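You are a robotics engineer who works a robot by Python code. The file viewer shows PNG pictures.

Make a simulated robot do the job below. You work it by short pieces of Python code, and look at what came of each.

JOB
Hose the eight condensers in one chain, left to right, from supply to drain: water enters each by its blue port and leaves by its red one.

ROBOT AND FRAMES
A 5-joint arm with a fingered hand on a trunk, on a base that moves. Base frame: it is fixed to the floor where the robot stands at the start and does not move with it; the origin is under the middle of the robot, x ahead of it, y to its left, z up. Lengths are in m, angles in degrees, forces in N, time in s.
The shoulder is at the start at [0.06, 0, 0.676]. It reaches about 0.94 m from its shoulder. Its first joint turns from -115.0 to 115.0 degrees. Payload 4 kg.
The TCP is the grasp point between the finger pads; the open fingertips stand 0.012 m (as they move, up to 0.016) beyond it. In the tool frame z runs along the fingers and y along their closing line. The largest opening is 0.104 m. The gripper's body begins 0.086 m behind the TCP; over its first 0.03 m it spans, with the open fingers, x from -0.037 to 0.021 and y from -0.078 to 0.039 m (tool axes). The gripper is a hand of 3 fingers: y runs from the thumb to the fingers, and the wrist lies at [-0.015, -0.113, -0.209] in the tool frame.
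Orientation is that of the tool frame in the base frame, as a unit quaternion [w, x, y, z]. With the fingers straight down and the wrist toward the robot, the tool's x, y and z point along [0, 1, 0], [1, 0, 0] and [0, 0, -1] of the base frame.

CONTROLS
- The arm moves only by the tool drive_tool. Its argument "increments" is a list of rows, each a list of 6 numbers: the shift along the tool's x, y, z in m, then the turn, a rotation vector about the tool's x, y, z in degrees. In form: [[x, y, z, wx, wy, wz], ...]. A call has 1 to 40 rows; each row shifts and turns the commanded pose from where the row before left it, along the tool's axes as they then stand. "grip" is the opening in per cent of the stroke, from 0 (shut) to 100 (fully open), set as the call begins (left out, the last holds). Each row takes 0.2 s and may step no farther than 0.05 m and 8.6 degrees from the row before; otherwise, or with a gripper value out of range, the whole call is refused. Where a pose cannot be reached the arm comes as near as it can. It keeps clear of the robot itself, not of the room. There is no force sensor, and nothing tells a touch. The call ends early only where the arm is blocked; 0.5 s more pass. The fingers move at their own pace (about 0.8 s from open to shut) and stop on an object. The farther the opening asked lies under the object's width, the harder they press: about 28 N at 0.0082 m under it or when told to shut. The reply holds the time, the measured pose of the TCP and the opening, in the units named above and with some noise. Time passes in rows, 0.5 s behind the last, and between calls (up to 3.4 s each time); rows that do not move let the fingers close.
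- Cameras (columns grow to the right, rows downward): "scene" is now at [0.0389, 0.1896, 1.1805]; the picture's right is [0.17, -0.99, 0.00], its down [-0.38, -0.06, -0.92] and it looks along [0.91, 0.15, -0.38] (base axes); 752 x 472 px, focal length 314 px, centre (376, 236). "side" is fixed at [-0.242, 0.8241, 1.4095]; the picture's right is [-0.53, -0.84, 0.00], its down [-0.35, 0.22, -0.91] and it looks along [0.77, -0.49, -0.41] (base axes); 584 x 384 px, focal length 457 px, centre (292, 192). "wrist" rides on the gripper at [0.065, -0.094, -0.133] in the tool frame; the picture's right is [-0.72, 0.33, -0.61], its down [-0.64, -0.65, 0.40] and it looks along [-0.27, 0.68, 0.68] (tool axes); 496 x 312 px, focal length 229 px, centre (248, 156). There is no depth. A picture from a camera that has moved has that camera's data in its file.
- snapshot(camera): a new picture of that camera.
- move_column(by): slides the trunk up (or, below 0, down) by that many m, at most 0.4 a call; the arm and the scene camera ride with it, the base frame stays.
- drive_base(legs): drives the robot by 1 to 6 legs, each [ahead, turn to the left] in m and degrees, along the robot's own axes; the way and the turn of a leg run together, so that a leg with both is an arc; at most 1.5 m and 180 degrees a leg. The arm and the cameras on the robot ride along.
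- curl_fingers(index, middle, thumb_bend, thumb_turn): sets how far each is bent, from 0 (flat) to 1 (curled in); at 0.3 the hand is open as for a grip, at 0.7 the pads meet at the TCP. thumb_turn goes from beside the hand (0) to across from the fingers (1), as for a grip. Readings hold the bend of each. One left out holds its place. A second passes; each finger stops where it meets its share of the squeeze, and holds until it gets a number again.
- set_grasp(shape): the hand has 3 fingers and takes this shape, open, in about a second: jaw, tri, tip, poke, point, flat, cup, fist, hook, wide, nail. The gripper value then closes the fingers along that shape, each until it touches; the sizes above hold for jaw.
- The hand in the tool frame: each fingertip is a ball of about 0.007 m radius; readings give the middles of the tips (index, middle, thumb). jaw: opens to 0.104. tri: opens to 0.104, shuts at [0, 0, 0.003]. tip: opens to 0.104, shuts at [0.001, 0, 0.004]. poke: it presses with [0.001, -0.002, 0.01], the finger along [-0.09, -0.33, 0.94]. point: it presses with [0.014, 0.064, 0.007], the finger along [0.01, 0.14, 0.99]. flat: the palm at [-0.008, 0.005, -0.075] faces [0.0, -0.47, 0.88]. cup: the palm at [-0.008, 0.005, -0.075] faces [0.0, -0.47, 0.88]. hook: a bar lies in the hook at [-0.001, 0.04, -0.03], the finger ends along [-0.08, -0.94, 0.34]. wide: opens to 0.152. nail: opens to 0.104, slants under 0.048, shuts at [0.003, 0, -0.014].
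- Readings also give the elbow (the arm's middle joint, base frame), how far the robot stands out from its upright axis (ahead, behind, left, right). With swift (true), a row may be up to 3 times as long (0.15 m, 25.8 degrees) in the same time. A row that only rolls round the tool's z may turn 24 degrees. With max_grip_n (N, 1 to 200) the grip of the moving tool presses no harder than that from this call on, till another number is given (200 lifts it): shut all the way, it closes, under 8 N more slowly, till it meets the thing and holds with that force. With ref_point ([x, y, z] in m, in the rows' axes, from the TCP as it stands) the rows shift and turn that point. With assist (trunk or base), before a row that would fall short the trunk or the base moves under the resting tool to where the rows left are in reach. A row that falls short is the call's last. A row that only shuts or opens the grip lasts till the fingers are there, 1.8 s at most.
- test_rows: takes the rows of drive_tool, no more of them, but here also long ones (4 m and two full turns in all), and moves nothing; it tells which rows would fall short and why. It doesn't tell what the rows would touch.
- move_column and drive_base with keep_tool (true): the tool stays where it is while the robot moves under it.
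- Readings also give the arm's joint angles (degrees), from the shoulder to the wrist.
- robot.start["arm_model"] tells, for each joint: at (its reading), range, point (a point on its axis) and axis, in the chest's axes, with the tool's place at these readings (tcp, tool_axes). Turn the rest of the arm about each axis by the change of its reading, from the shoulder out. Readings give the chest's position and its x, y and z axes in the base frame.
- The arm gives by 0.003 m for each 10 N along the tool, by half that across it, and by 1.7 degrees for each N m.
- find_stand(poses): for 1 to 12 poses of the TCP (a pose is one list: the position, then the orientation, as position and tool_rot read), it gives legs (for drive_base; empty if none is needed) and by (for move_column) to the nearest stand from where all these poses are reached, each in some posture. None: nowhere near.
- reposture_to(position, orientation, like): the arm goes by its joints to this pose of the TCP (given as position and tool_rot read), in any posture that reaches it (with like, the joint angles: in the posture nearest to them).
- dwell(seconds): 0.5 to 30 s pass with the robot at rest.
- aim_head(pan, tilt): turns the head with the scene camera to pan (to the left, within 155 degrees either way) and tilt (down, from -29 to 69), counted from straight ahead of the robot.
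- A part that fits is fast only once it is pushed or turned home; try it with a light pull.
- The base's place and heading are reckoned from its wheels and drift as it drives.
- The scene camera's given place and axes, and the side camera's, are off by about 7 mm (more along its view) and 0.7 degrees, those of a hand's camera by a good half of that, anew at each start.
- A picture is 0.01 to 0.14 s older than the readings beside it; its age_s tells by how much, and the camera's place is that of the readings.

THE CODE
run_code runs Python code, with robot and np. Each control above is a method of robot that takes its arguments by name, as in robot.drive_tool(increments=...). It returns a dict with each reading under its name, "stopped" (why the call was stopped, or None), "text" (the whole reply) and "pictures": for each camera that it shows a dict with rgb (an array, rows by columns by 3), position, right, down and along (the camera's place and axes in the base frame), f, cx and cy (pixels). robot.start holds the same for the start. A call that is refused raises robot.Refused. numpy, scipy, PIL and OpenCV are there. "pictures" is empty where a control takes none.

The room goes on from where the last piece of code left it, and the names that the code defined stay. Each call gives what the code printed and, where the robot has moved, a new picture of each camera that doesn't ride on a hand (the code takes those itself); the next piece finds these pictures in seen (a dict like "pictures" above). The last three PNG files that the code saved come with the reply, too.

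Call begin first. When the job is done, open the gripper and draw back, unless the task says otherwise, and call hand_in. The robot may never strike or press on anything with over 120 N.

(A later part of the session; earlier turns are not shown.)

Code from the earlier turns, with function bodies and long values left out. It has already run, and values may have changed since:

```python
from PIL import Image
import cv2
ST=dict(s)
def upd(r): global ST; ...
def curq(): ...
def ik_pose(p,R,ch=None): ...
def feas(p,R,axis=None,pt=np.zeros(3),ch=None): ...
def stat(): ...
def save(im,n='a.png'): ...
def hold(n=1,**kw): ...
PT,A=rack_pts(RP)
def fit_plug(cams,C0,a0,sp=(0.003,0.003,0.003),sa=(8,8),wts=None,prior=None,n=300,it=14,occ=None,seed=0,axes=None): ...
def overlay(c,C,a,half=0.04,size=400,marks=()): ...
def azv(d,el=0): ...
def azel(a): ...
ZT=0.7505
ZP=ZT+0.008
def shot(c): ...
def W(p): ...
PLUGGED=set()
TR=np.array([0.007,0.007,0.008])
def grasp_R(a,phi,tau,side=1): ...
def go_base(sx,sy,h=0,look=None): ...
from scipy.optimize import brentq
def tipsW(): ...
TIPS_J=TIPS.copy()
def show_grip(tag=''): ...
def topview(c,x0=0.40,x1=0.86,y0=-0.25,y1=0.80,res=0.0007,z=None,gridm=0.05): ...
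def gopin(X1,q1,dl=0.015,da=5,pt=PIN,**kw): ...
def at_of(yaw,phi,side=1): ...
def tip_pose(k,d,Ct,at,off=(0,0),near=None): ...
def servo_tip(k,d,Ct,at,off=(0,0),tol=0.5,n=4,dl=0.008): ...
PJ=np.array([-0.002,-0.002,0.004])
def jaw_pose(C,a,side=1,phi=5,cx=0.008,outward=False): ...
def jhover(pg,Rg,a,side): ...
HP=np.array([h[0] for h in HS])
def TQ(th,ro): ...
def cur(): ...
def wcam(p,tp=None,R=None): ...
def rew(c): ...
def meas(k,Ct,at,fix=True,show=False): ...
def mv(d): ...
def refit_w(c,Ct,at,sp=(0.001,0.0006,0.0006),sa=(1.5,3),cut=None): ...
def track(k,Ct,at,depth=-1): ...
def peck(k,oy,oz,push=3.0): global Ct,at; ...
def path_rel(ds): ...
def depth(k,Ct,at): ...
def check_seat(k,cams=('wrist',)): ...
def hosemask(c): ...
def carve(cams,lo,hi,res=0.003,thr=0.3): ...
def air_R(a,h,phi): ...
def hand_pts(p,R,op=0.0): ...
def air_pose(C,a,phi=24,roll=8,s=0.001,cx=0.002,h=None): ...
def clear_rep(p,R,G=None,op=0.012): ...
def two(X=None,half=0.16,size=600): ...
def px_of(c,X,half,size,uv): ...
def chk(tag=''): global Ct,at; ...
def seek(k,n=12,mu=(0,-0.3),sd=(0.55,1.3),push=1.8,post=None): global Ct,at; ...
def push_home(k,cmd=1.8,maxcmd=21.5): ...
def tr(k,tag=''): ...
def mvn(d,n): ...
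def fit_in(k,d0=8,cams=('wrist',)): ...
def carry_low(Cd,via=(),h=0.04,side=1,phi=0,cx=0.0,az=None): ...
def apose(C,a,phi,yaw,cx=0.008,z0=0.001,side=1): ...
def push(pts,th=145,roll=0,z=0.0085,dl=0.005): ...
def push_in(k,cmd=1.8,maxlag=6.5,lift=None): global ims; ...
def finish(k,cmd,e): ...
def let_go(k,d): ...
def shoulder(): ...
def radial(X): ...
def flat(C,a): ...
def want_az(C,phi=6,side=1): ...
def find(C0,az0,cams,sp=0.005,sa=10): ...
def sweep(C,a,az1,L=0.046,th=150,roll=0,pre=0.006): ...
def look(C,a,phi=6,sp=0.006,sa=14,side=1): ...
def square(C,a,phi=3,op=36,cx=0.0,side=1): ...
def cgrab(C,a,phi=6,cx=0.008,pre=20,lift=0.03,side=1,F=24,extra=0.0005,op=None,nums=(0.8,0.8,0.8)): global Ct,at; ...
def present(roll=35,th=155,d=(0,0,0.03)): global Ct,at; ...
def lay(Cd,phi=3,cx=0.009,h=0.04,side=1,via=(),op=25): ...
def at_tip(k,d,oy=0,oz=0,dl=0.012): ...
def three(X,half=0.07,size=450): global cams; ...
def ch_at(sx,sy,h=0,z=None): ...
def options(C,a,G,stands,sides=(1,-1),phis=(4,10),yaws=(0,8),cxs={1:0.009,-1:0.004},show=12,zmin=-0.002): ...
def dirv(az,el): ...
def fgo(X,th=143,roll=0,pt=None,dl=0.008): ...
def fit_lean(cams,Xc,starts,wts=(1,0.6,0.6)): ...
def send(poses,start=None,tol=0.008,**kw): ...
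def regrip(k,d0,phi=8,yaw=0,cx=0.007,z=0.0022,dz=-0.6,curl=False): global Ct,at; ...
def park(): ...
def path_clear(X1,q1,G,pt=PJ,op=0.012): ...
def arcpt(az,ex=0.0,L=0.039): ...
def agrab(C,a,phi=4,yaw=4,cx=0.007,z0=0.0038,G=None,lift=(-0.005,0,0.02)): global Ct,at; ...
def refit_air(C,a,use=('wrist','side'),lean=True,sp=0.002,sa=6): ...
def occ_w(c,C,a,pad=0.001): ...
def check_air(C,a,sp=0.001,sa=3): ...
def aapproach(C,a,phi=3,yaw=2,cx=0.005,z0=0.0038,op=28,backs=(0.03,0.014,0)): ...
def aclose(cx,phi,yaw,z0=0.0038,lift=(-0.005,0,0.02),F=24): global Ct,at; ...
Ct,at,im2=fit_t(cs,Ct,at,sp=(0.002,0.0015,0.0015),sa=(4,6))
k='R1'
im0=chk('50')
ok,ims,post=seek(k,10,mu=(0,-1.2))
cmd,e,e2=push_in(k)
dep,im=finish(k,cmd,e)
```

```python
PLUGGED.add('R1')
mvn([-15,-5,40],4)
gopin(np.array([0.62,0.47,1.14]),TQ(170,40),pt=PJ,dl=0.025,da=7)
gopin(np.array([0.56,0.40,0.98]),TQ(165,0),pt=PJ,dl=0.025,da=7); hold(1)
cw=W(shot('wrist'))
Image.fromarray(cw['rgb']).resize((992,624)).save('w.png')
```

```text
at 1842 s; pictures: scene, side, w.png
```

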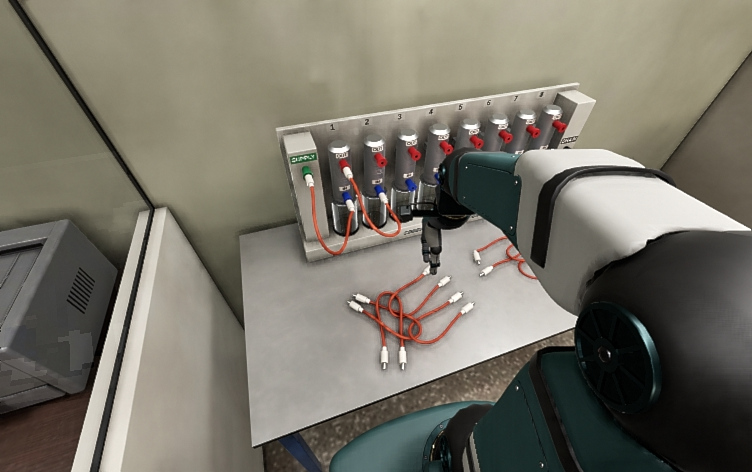

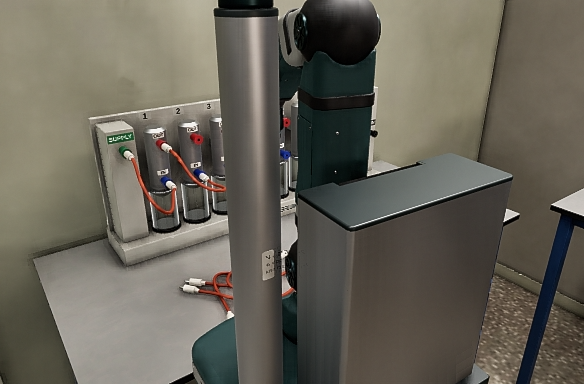

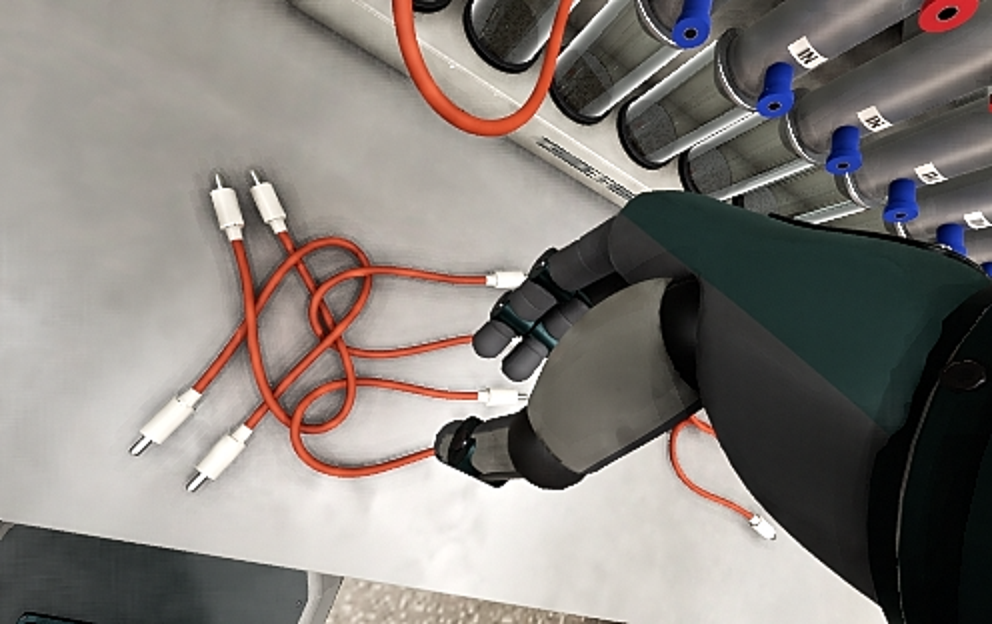

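```python
gopin(np.array([0.62,0.30,0.90]),TQ(165,0),pt=PJ,dl=0.025,da=7); hold(1)
cw=W(shot('wrist')); t1=topview(cw,0.42,0.76,0.22,0.62,res=0.0005)
cs_=W(shot('scene')); t2=topview(cs_,0.42,0.76,0.22,0.62,res=0.0005)
save(np.hstack([t1,t2]))
```

```text
at 1844 s; pictures: scene, side, a.png
```

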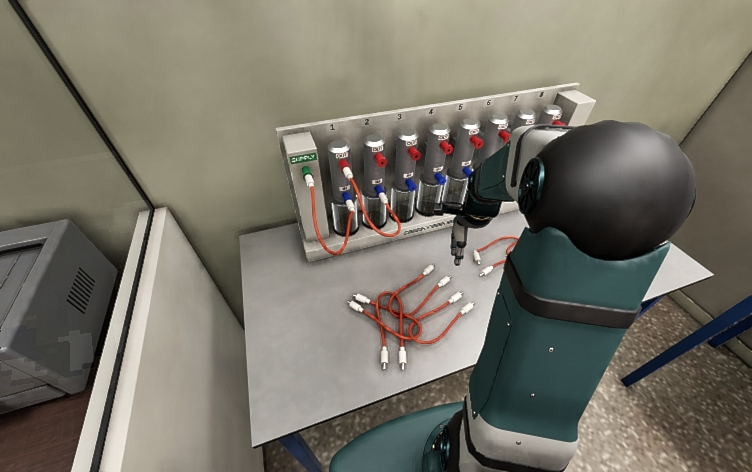

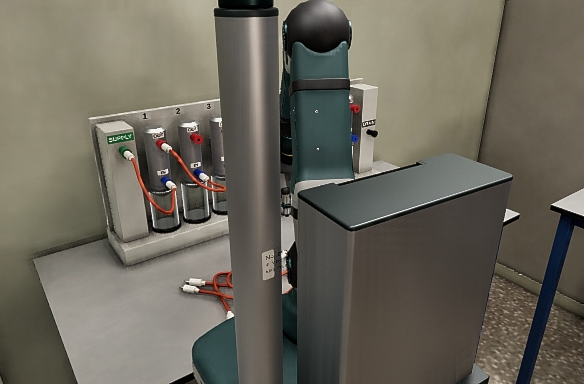

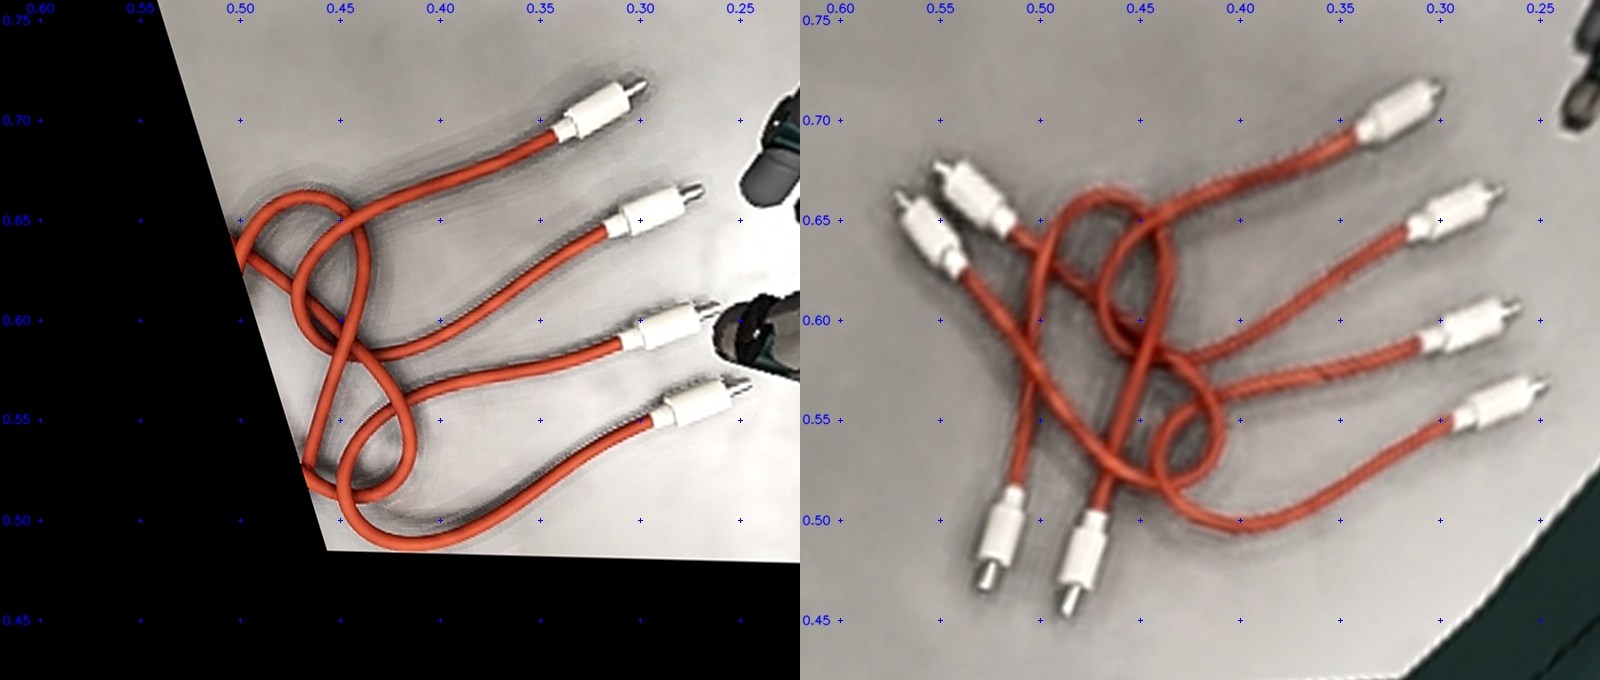

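```python
import time
def jp(C,a,phi,cx=0.008,ch=None,side=1):
    az0=azel(a)[0]
    def mk(d):
        R=grasp_R(azv(az0+d),phi,0.25*phi*side if side>0 else 0,side); T=TIPS_J@R.T
        p=C-a*cx-R@[0,-0.0005,0.004]; p[2]=ZT-np.min(T[:,2]-TR); return p,R
    d=brentq(lambda d: ik_pose(*mk(d),ch)[1],-60,60); p,R=mk(d); return d,p,R,ik_pose(p,R,ch)[0]
C=np.array([0.561,0.271,ZP]); a=azv(-73)
for sy in (0.15,0.2,0.25,0.3):
    for phi in (6,8,10):
        try:
            d,p,R,q=jp(C,a,phi,ch=ch_at(0.25,sy,0)); print(sy,phi,round(d,1),q.round(0))
        except Exception as ex: print(sy,phi,ex)
```

```text
0.15 6 1.6 [ -26.   40.  110.   69. -170.]
0.15 8 -0.5 [ -27.   41.  109.   70. -167.]
0.15 10 -2.5 [ -27.   41.  108.   71. -165.]
0.2 6 -6.5 [ -18.   39.  113.   67. -170.]
0.2 8 -8.6 [ -18.   39.  113.   68. -167.]
0.2 10 -10.6 [ -19.   40.  112.   69. -165.]
0.25 6 -15.4 [  -9.   38.  115.   66. -170.]
0.25 8 -17.5 [ -10.   38.  114.   67. -167.]
0.25 10 -19.4 [ -10.   39.  114.   68. -165.]
0.3 6 -24.7 [   0.   38.  115.   66. -170.]
0.3 8 -26.7 [  -0.   38.  115.   67. -167.]
0.3 10 -28.7 [  -1.   39.  114.   68. -165.]
at 1844 s; pictures: none, as the robot has not moved
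```

```python
gopin(np.array([0.56,0.33,1.0]),TQ(165,0),pt=PJ,dl=0.03,da=7)
park(); go_base(0.25,0.18,0); stat()
cs_=W(shot('scene')); save(topview(cs_,0.42,0.82,-0.2,0.62,res=0.0006))
```

```text
locate n [17] shift mm/deg [ 3.66  2.01 -0.21] med px 0.05
locate n [18] shift mm/deg [-0.05 -0.11  0.01] med px 0.06
shoulder [0.2554 0.1794 1.019 ] [0.1954 0.1787 0.679 ]
t 1859.0 p [0.5513 0.1935 1.2518] q [  0.8  -9.9  84.6 100.3  -0.7] gap 0.0308 chest [0.1848, 0.174, 1.019] base [0.1837, 0.1751, 3.1]
at 1859 s; pictures: scene, side, a.png
```

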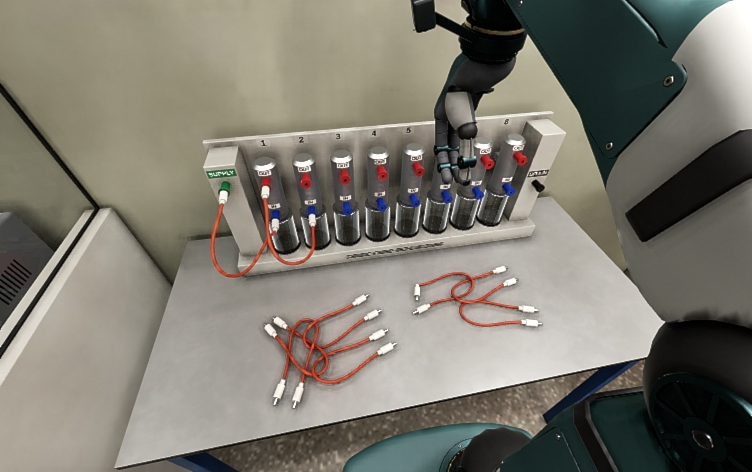

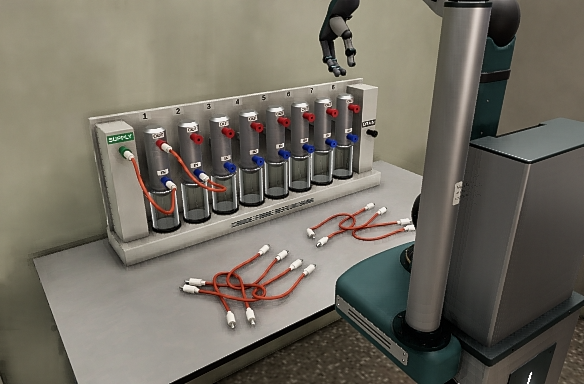

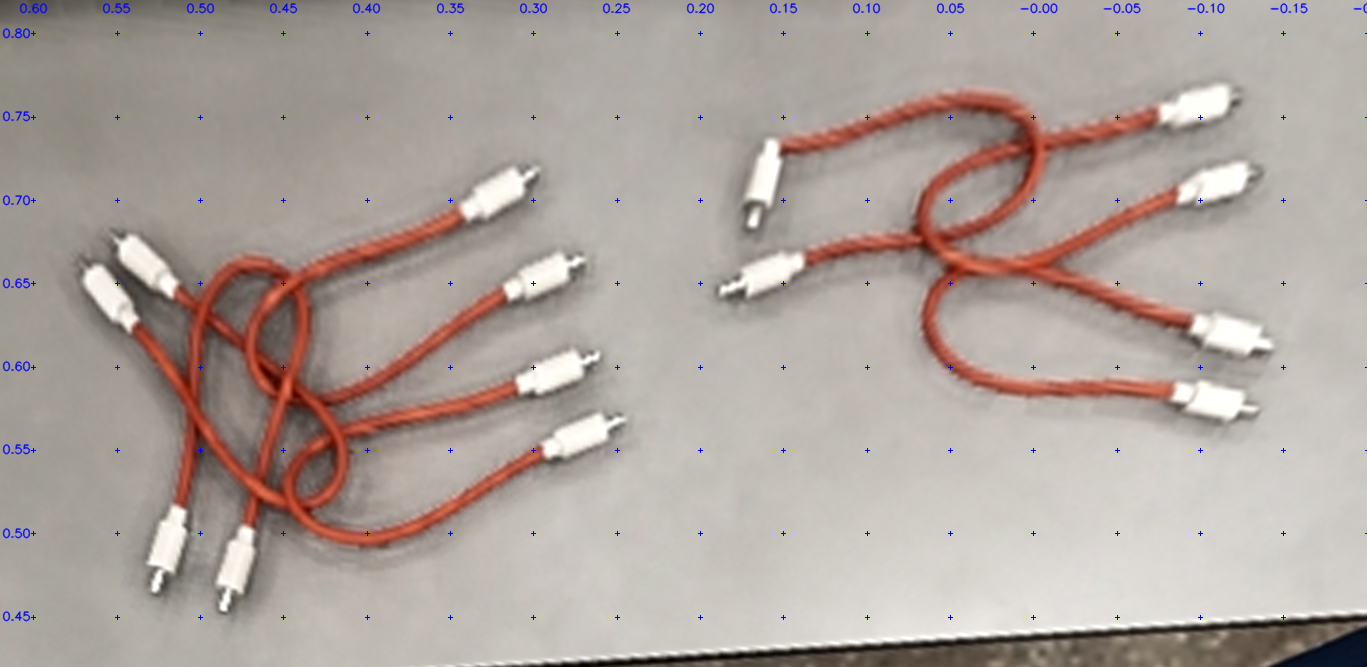

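```python
cs_=W(shot('scene')); cd_=W(shot('side'))
C,a=find([0.561,0.271],-73,[cs_,cd_]); C,a=flat(C,a)
Cn,an=find([0.597,0.285],-73,[cs_,cd_]); Cn,an=flat(Cn,an)
def plug_cloud(C,a): return np.array([C+a*s for s in np.linspace(-0.012,0.012,7)])
d,pg,Rg,qg=jp(C,a,7); print(d,qg.round(0),'nb',clear_rep(pg,Rg,plug_cloud(Cn,an),op=0.007))
print(HP[36:48].round(3))
def look2(C,a,phi=7,sp=0.004,sa=8,side=1):
    d,pg,Rg,qg=jaw_pose(C,a,side,phi,0.008); ph,Rh=feas(jhover(pg,Rg,a,side)+[0,0,0.008],Rg)
    gopin(ph+Rh@PJ,ik_pose(ph,Rh)[0],pt=PJ,dl=0.02,da=7); hold(1); cw=W(shot('wrist')); best=None
    for i,(da_,dn) in enumerate([(0,0),(12,0),(-12,0),(0,0.008),(0,-0.008)]):
        a0=azv(azel(a)[0]+da_); r=fit_plug([cw],C+azv(azel(a)[0]+90)*dn,a0,sp=(sp,sp,0.0001),sa=(sa,0.5),seed=i,it=12)
        if best is None or r[2][0]>best[2][0]: best=r
        if best[2][0]>55: break
    C,a=flat(*best[:2]); print('look',C.round(4),'az %.1f'%azel(a)[0],best[2],'yaw off %.1f'%jaw_pose(C,a,side,phi,0.008)[0])
    return C,a,overlay(cw,C,a,0.06,400,marks=tipsW()),best[2][0],cw
gopin(np.array([0.55,0.24,1.0]),TQ(180,-90),pt=PJ,dl=0.03,da=7)
gopin(np.array([0.56,0.27,0.88]),TQ(212,-168),pt=PJ,dl=0.02,da=7)
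hold(1,grip=23)
C,a,im,s,cw=look2(C,a); save(np.hstack([im,two(cur()[0],0.15,400)]))
```

```text
plug [0.5587 0.2717 0.7594] [-67.6  -1.2] [60.8, 45.5]
plug [0.5972 0.2865 0.759 ] [-69.6   0.1] [61.7, 50.5]
-8.872325844182589 [ -22.   39.  114.   67. -169.] nb table -1 rack 135 hose 12
[[-0.001 -0.013  0.003]
 [-0.001 -0.014 -0.001]
 [-0.001 -0.015 -0.005]
 [-0.    -0.017 -0.01 ]
 [-0.    -0.018 -0.014]
 [ 0.    -0.019 -0.018]
 [ 0.    -0.019 -0.018]
 [ 0.    -0.021 -0.024]
 [ 0.001 -0.023 -0.031]
 [ 0.001 -0.025 -0.037]
 [ 0.002 -0.027 -0.044]
 [ 0.002 -0.029 -0.05 ]]
look [0.5597 0.2707 0.7585] az -67.8 [68.1] yaw off -8.9
at 1869 s; pictures: scene, side, a.png
```

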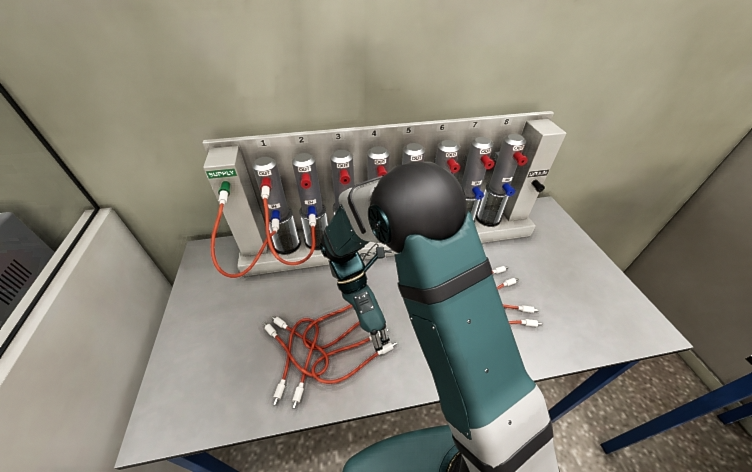

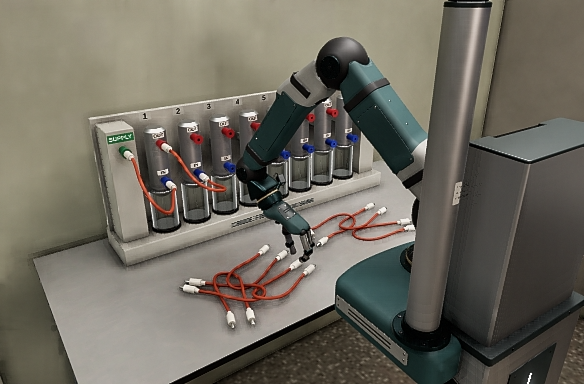

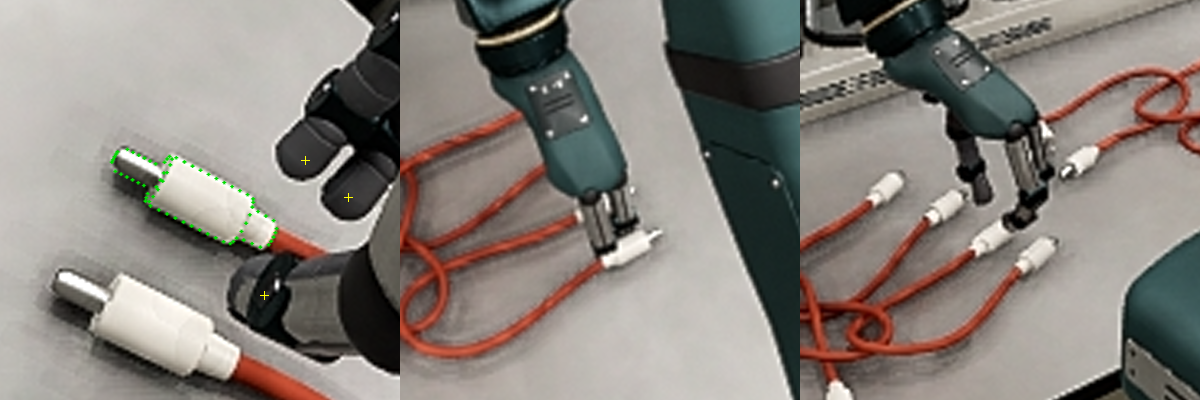

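```python
pg,Rg,ims=cgrab(C,a,phi=7,cx=0.008,pre=21,op=22)
save(np.hstack([cv2.resize(i,(400,400)) for i in ims]+[two(cur()[0],0.15,400)]))
```

```text
yaw off -8.9 [ -21.   39.  113.   67. -169.] table -1 rack 134
down [ 0.0379 -0.5694  0.0705] tips [8.9309 8.0739 9.3902]
curl gap 0.0106 [[8.2, 10.5, 3.4], [-11.5, 10.0, 0.7], [1.1, -13.6, 3.7]] [0.69, 0.7, 0.66, 1.0]
up gap 0.0106 [[7.8, 10.0, 2.3], [-11.5, 10.0, 0.7], [1.1, -13.6, 3.7]] [0.7, 0.7, 0.66, 1.0]
grab C [ 8.3 -2.5  4.4] yaw,phi [-6.2  9.6] tip [35.8 -5.6  9.1] 42.7 gap 0.0106 [0.7, 0.7, 0.66, 1.0]
at 1877 s; pictures: scene, side, a.png
```

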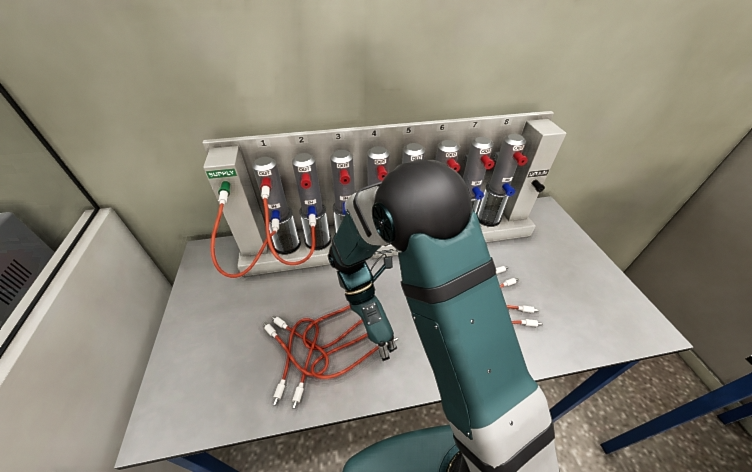

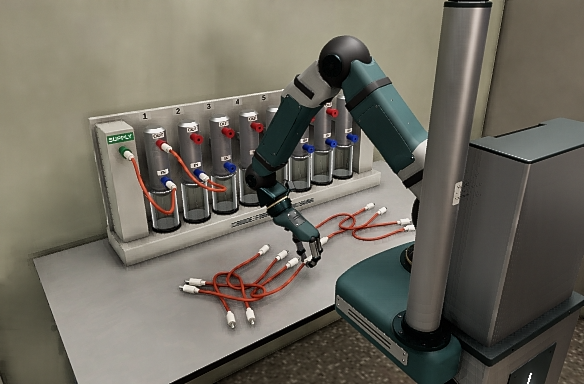

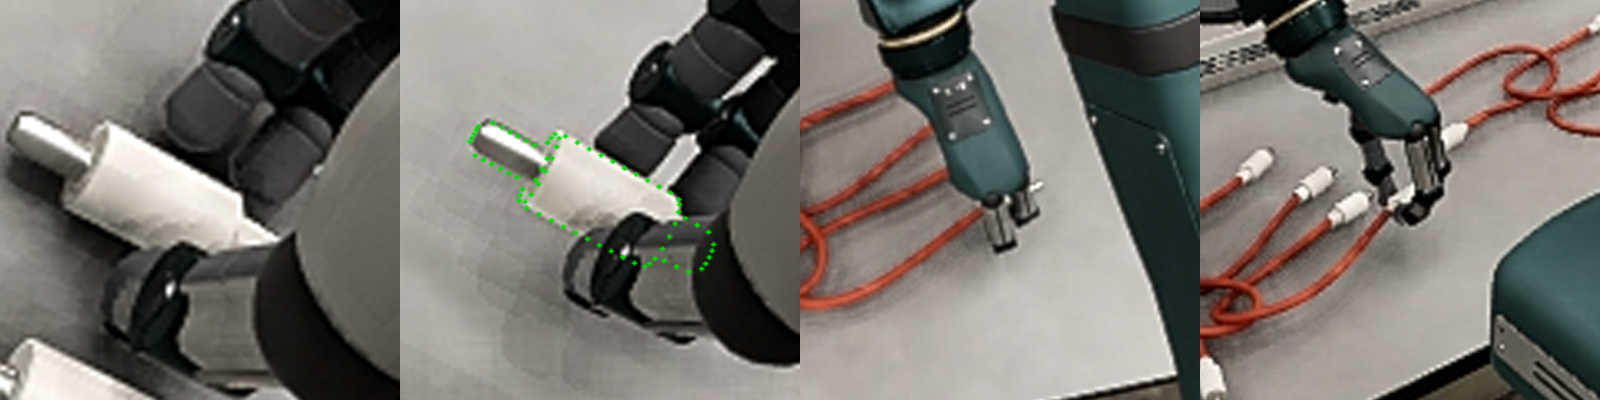

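```python
gopin(np.array([0.545,0.32,0.86]),TQ(205,-155),pt=PJ,dl=0.012,da=5); i1=two(np.array([0.56,0.38,0.82]),0.2,500); show_grip()
gopin(np.array([0.53,0.36,0.96]),TQ(190,-130),pt=PJ,dl=0.012,da=5); i2=two(np.array([0.56,0.38,0.85]),0.2,500); show_grip()
save(np.vstack([i1,i2]))
```

```text
gap 0.0099 [[7.8, 10.0, 2.3], [-11.5, 10.0, 0.7], [1.1, -13.6, 3.7]] [0.7, 0.7, 0.66, 1.0]
 gap 0.0 [[7.4, 3.9, 0.3], [-11.0, 4.6, -2.1], [-0.2, -4.6, 0.7]] [0.72, 0.72, 0.67, 1.0]
at 1883 s; pictures: scene, side, a.png
```

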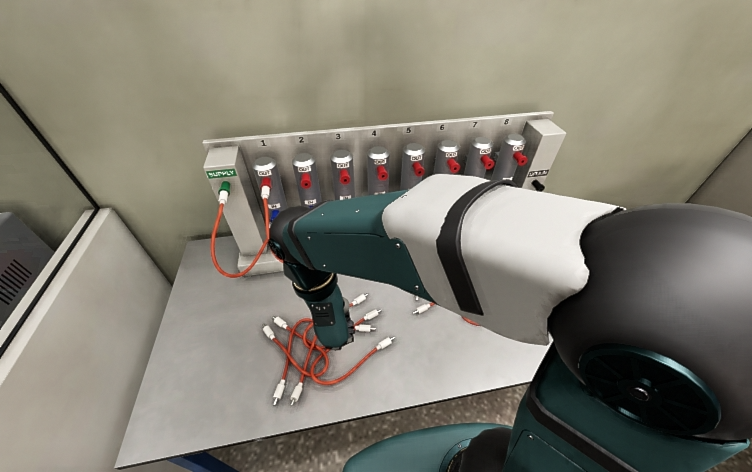

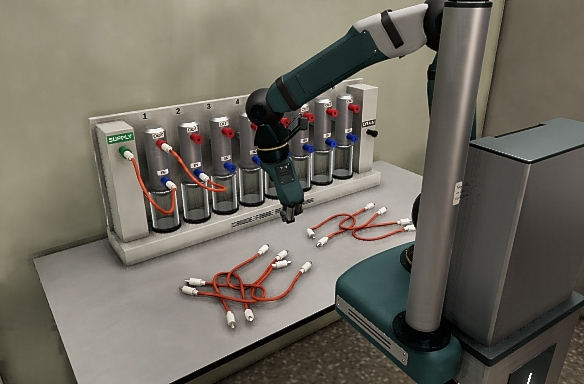

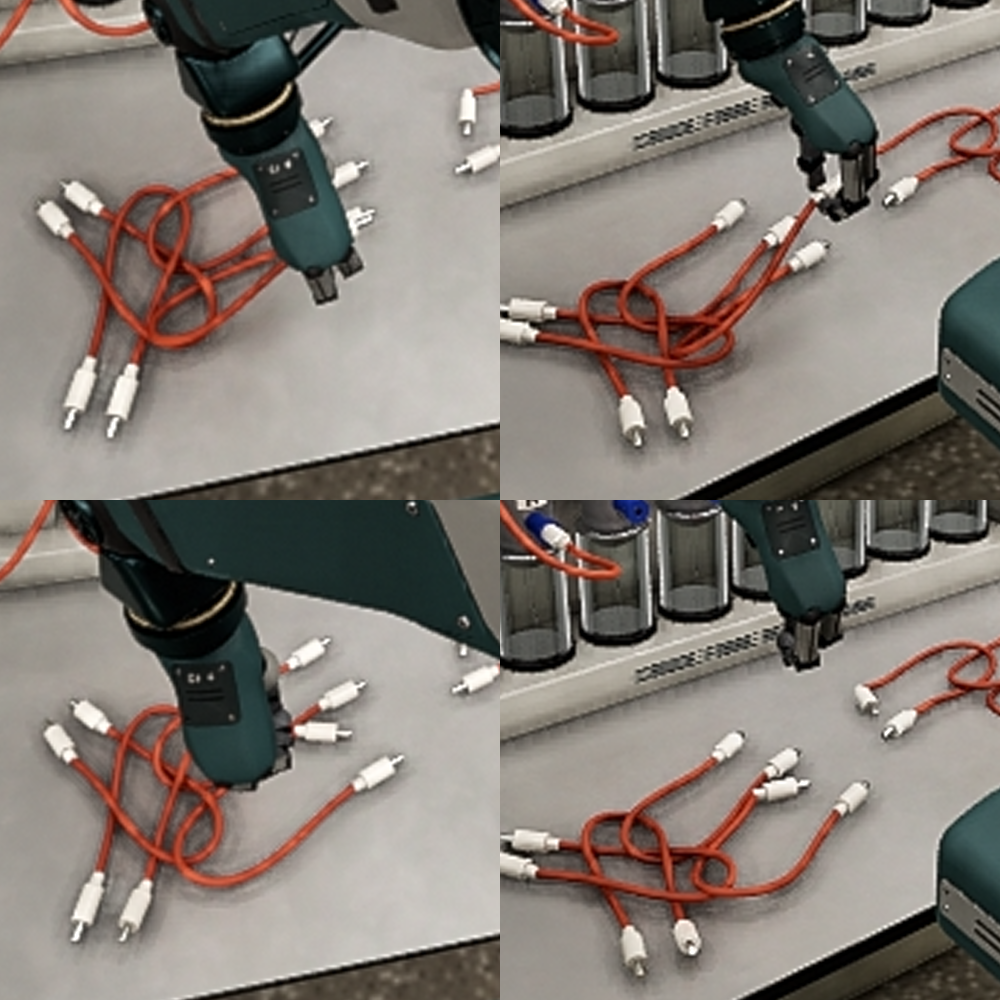

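```python
upd(robot.set_grasp(shape='jaw')); hold(1,grip=25)
gopin(np.array([0.56,0.16,0.92]),TQ(205,-160),pt=PJ,dl=0.025,da=7); hold(1)
cs_=W(shot('scene')); cd_=W(shot('side')); cw=W(shot('wrist'))
save(np.hstack([topview(c,0.44,0.74,0.22,0.60,res=0.0006) for c in (cs_,cd_)]))
```

```text
at 1889 s; pictures: scene, side, a.png
```

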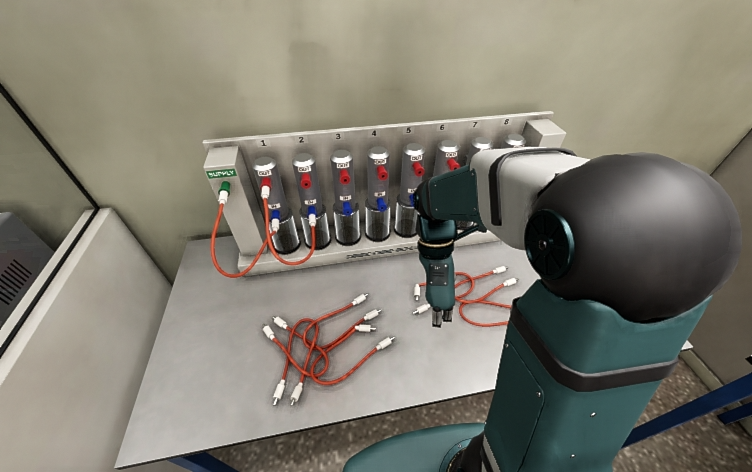

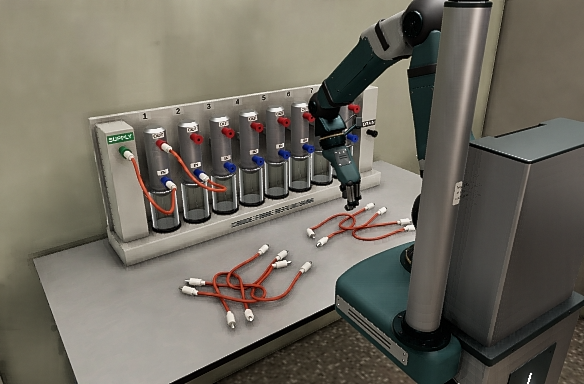

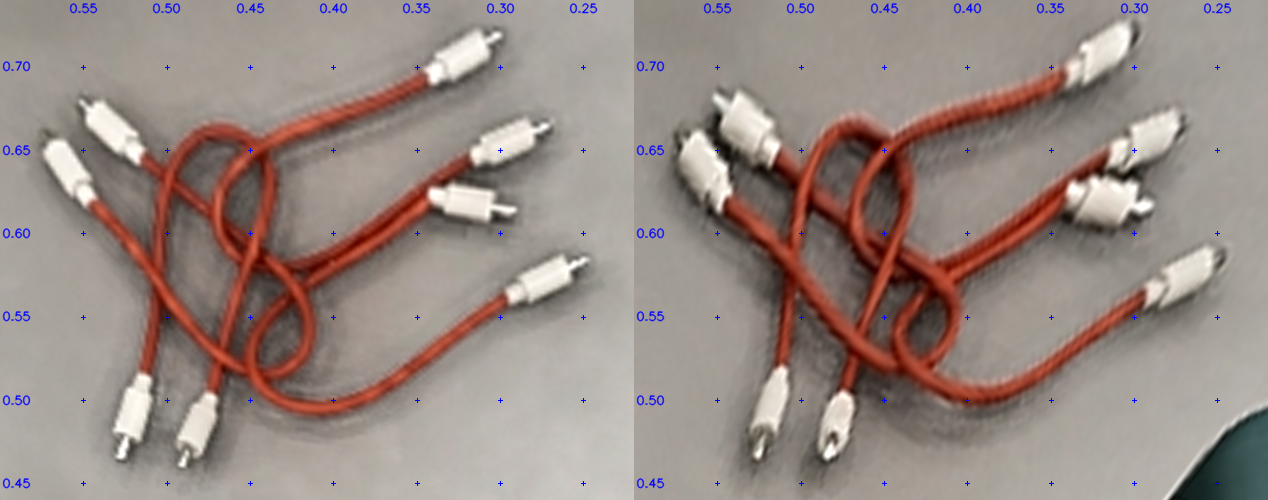

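```python
C,a=find([0.574,0.273],-65,[cs_,cd_]); C,a=flat(C,a)
for sy in (0.0,0.05,0.1):
    d,p,R,q=jp(C,a,10,ch=ch_at(0.26,sy,0)); print(sy,round(d,1),q.round(0))
gopin(np.array([0.55,0.18,1.05]),TQ(180,-80),pt=PJ,dl=0.03,da=8)
park(); go_base(0.265,0.06,0)
gopin(np.array([0.54,0.22,1.0]),TQ(180,-90),pt=PJ,dl=0.03,da=8)
gopin(np.array([0.57,0.27,0.88]),TQ(212,-165),pt=PJ,dl=0.02,da=8)
hold(1,grip=23)
C,a,im,s,cw=look2(C,a,phi=10); save(np.hstack([im,two(cur()[0],0.15,400)]))
o=tip_pose('B3',-0.02,np.array([0.01,-0.001,0.004]),at_of(4,10),near=np.array([0,30,70,70,90])); print(o[2].round(0),o[3])
```

```text
plug [0.5726 0.2733 0.759 ] [-63.4  -0.9] [62.8, 46.1]
0.0 6.7 [ -46.   51.   88.   81. -165.]
0.05 1.5 [ -40.   47.   97.   77. -165.]
0.1 -4.7 [ -34.   44.  103.   74. -165.]
locate n [15] shift mm/deg [ 1.86  1.18 -0.22] med px 0.05
locate n [15] shift mm/deg [ 0.03  0.06 -0.01] med px 0.06
shoulder [0.2664 0.0589 1.0207] [ 0.2064  0.0597 -0.6974]
look [0.5738 0.2744 0.7585] az -65.2 [66.3] yaw off 2.9
[-24.  32.  82.  55. 113.] 37.08018728639231
at 1917 s; pictures: scene, side, a.png
```

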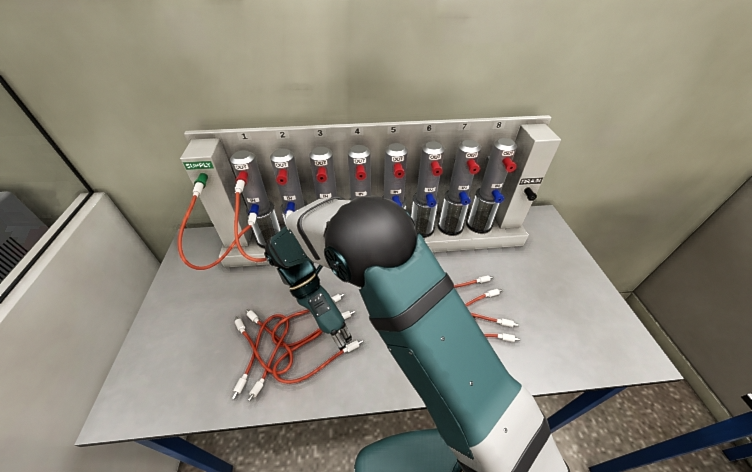

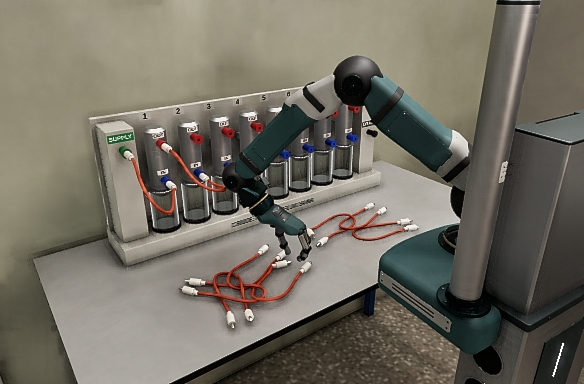

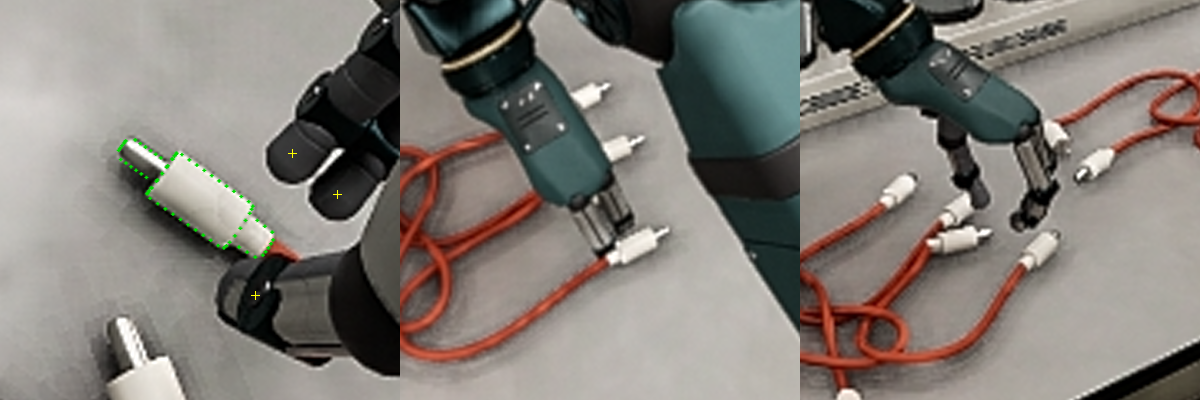

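```python
def mon(tag='',multi=True):
    global Ct,at
    c=wcam(shot('wrist')); R_=[]
    y0,f0=np.degrees([np.arcsin(at[1]),np.arctan2(at[2],at[0])])
    for dy,df in ((0,0),(-5,-9),(5,9)) if multi else ((0,0),):
        a0=at_of(y0+dy,f0+df); C0=Ct-at*0.008+a0*0.008
        R_.append(refit_w(c,C0,a0,sp=(0.0015,0.001,0.001),sa=(3,4)))
    C_,a_,s_=max(R_,key=lambda r:r[2]); T=np.array(ST['fingertips'])*1000
    y,f=np.degrees([np.arcsin(a_[1]),np.arctan2(a_[2],a_[0])])
    print(tag,'C',(C_*1000).round(1),'yaw %.1f phi %.1f'%(y,f),s_,'gap',ST['finger_gap'],'tips yz',T[:,1:].round(0).tolist())
    Ct,at=C_,a_; return y,f,s_,overlay(c,Ct,at,0.04,250)
pg,Rg,ims=cgrab(C,a,phi=9,cx=0.008,pre=21,op=23,lift=0.015)
ims=[mon('0')[3]]; q0=curq()
for dz in (0.02,0.025,0.025):
    gopin(cur()[0]+cur()[1]@PJ+np.array([-0.004,0.004,dz]),q0,pt=PJ,dl=0.008); y,f,s,im=mon('z %.3f'%cur()[0][2]); ims.append(im)
    if f<-2 or ST['finger_gap']<0.003: break
save(np.vstack([np.hstack((ims+ims)[:4]),two(np.array([0.56,0.36,0.82]),0.17,500)]))
```

```text
yaw off 3.9 [ -41.   46.   99.   75. -166.] table -1 rack 142
down [0.1324 0.0625 1.4265] tips [11.9944  9.7661  9.2784]
curl gap 0.0106 [[5.7, 11.5, 2.7], [-11.4, 8.1, 0.2], [-0.5, -13.7, 3.4]] [0.69, 0.71, 0.67, 1.0]
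up gap 0.0107 [[6.4, 8.9, 1.2], [-11.1, 5.0, -2.5], [1.3, -15.4, 4.7]] [0.71, 0.72, 0.69, 1.0]
grab C [ 8.4 -3.6  5. ] yaw,phi [ 2.9 11.8] tip [35.8 -2.2 10.7] 51.6 gap 0.0107 [0.71, 0.72, 0.69, 1.0]
0 C [ 7.9 -3.2  5.8] yaw 7.4 phi 17.6 50.7 gap 0.0107 tips yz [[9.0, 1.0], [5.0, -2.0], [-15.0, 5.0]]
z 0.794 C [ 7.7 -3.3  5.4] yaw 5.9 phi 15.8 39.3 gap 0.0107 tips yz [[9.0, 1.0], [5.0, -2.0], [-15.0, 5.0]]
z 0.819 C [ 7.8 -2.8  6.2] yaw 9.5 phi 20.1 37.4 gap 0.0107 tips yz [[9.0, 1.0], [5.0, -2.0], [-15.0, 5.0]]
z 0.844 C [ 8.  -2.8  6.1] yaw 8.8 phi 19.1 40.1 gap 0.0107 tips yz [[9.0, 1.0], [5.0, -2.0], [-15.0, 5.0]]
at 1929 s; pictures: scene, side, a.png
```

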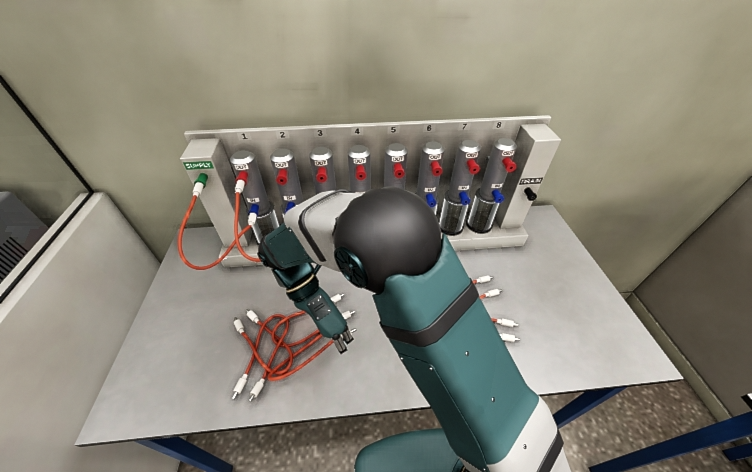

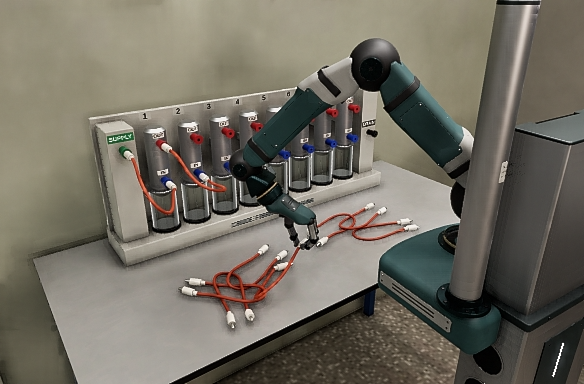

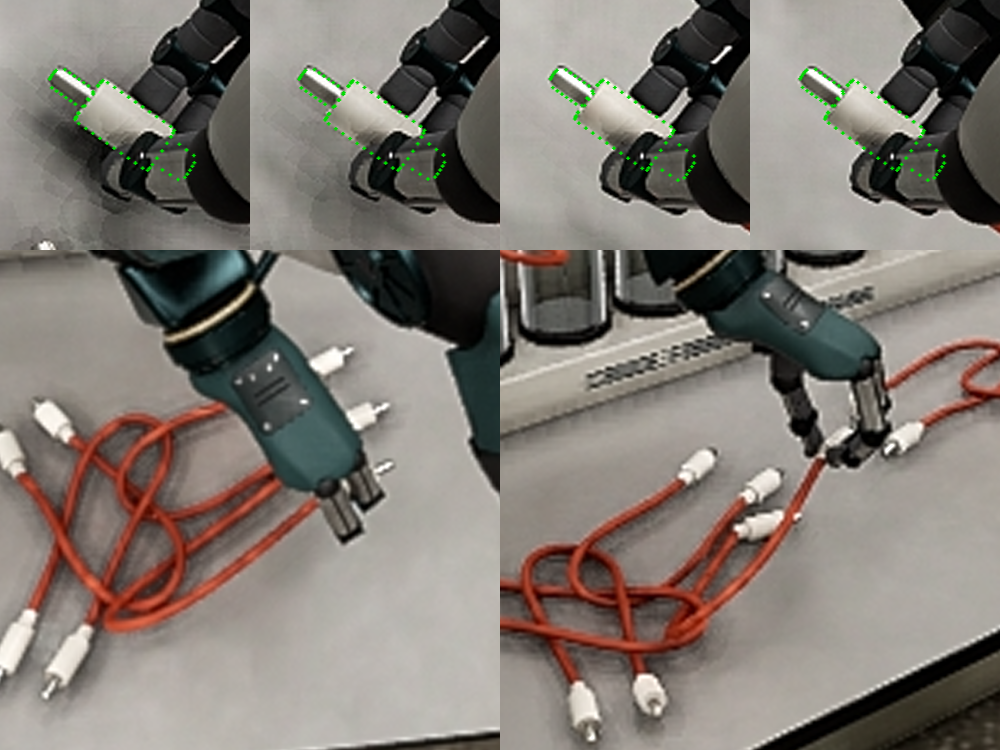

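```python
Ct,at=np.array([0.0082,-0.0035,0.005]),at_of(5,14)
def steps(W_,fmin=0,dl=0.008):
    ims=[]
    for X,th,ro in W_:
        gopin(np.array(X,float),TQ(th,ro),pt=PJ,dl=dl,da=4); y,f,s,im=mon('z %.3f'%cur()[0][2],False); ims.append(im)
        if f<fmin or ST['finger_gap']<0.003: print('STOP'); break
    return ims
print(cur()[0],curq())
ims=steps([((0.55,0.295,0.88),218,-158),((0.54,0.305,0.915),214,-148),((0.53,0.315,0.95),208,-138)])
save(np.vstack([np.hstack((ims*4)[:4]),two(np.array([0.56,0.38,0.85]),0.2,500)]))
```

```text
[0.5577 0.294  0.8439] [ -43.1   36.1  100.1   84.2 -165.8]
z 0.885 C [ 8.3 -3.5  4.7] yaw 4.9 phi 10.9 39.4 gap 0.0105 tips yz [[9.0, 1.0], [5.0, -2.0], [-15.0, 5.0]]
z 0.918 C [ 7.9 -3.7  4.8] yaw 8.2 phi 10.0 43.1 gap 0.0105 tips yz [[9.0, 1.0], [5.0, -2.0], [-15.0, 5.0]]
z 0.953 C [ 8.1 -3.7  5. ] yaw 8.2 phi 10.4 6.3 gap 0.0001 tips yz [[4.0, -1.0], [1.0, -4.0], [-6.0, 2.0]]
STOP
at 1939 s; pictures: scene, side, a.png
```

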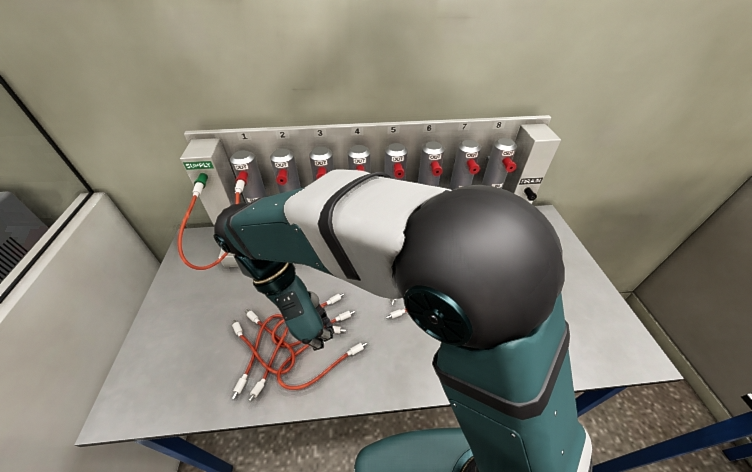

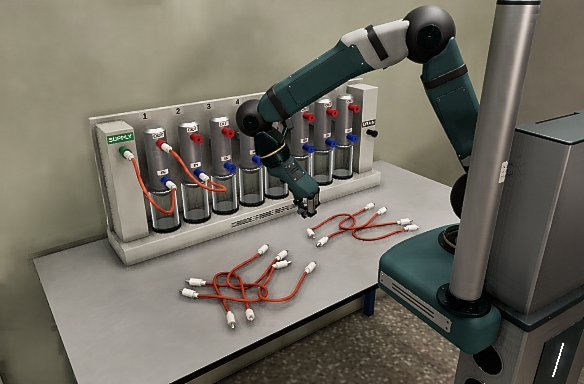

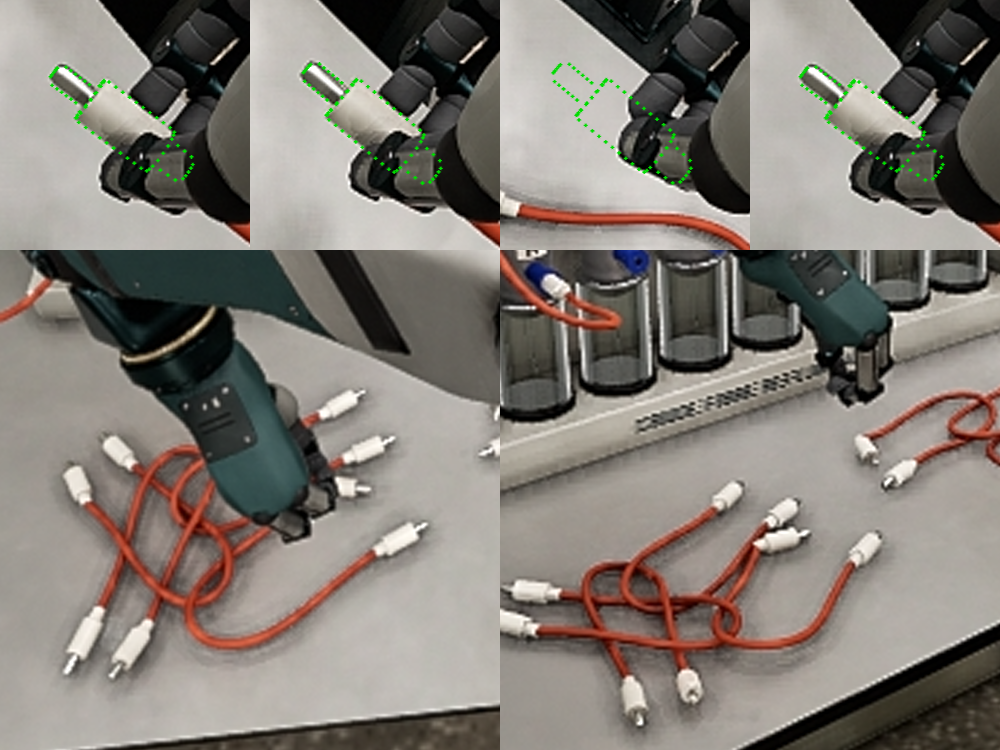

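```python
upd(robot.set_grasp(shape='jaw')); hold(1,grip=23)
gopin(np.array([0.56,0.20,0.90]),TQ(208,-160),pt=PJ,dl=0.025,da=7); hold(1)
cs_=W(shot('scene')); cd_=W(shot('side'))
t0=topview(cs_,0.42,0.74,0.22,0.60,res=0.0008)
C,a=find([0.565,0.275],-65,[cs_,cd_],sp=0.008); C,a=flat(C,a)
C,a,im,s,cw=look2(C,a,phi=8); save(np.hstack([im,t0]))
```

```text
plug [0.5651 0.264  0.759 ] [-60.9  -0.4] [62.7, 48.5]
look [0.5653 0.2637 0.7585] az -62.2 [65.7] yaw off 1.5
at 1947 s; pictures: scene, side, a.png
```

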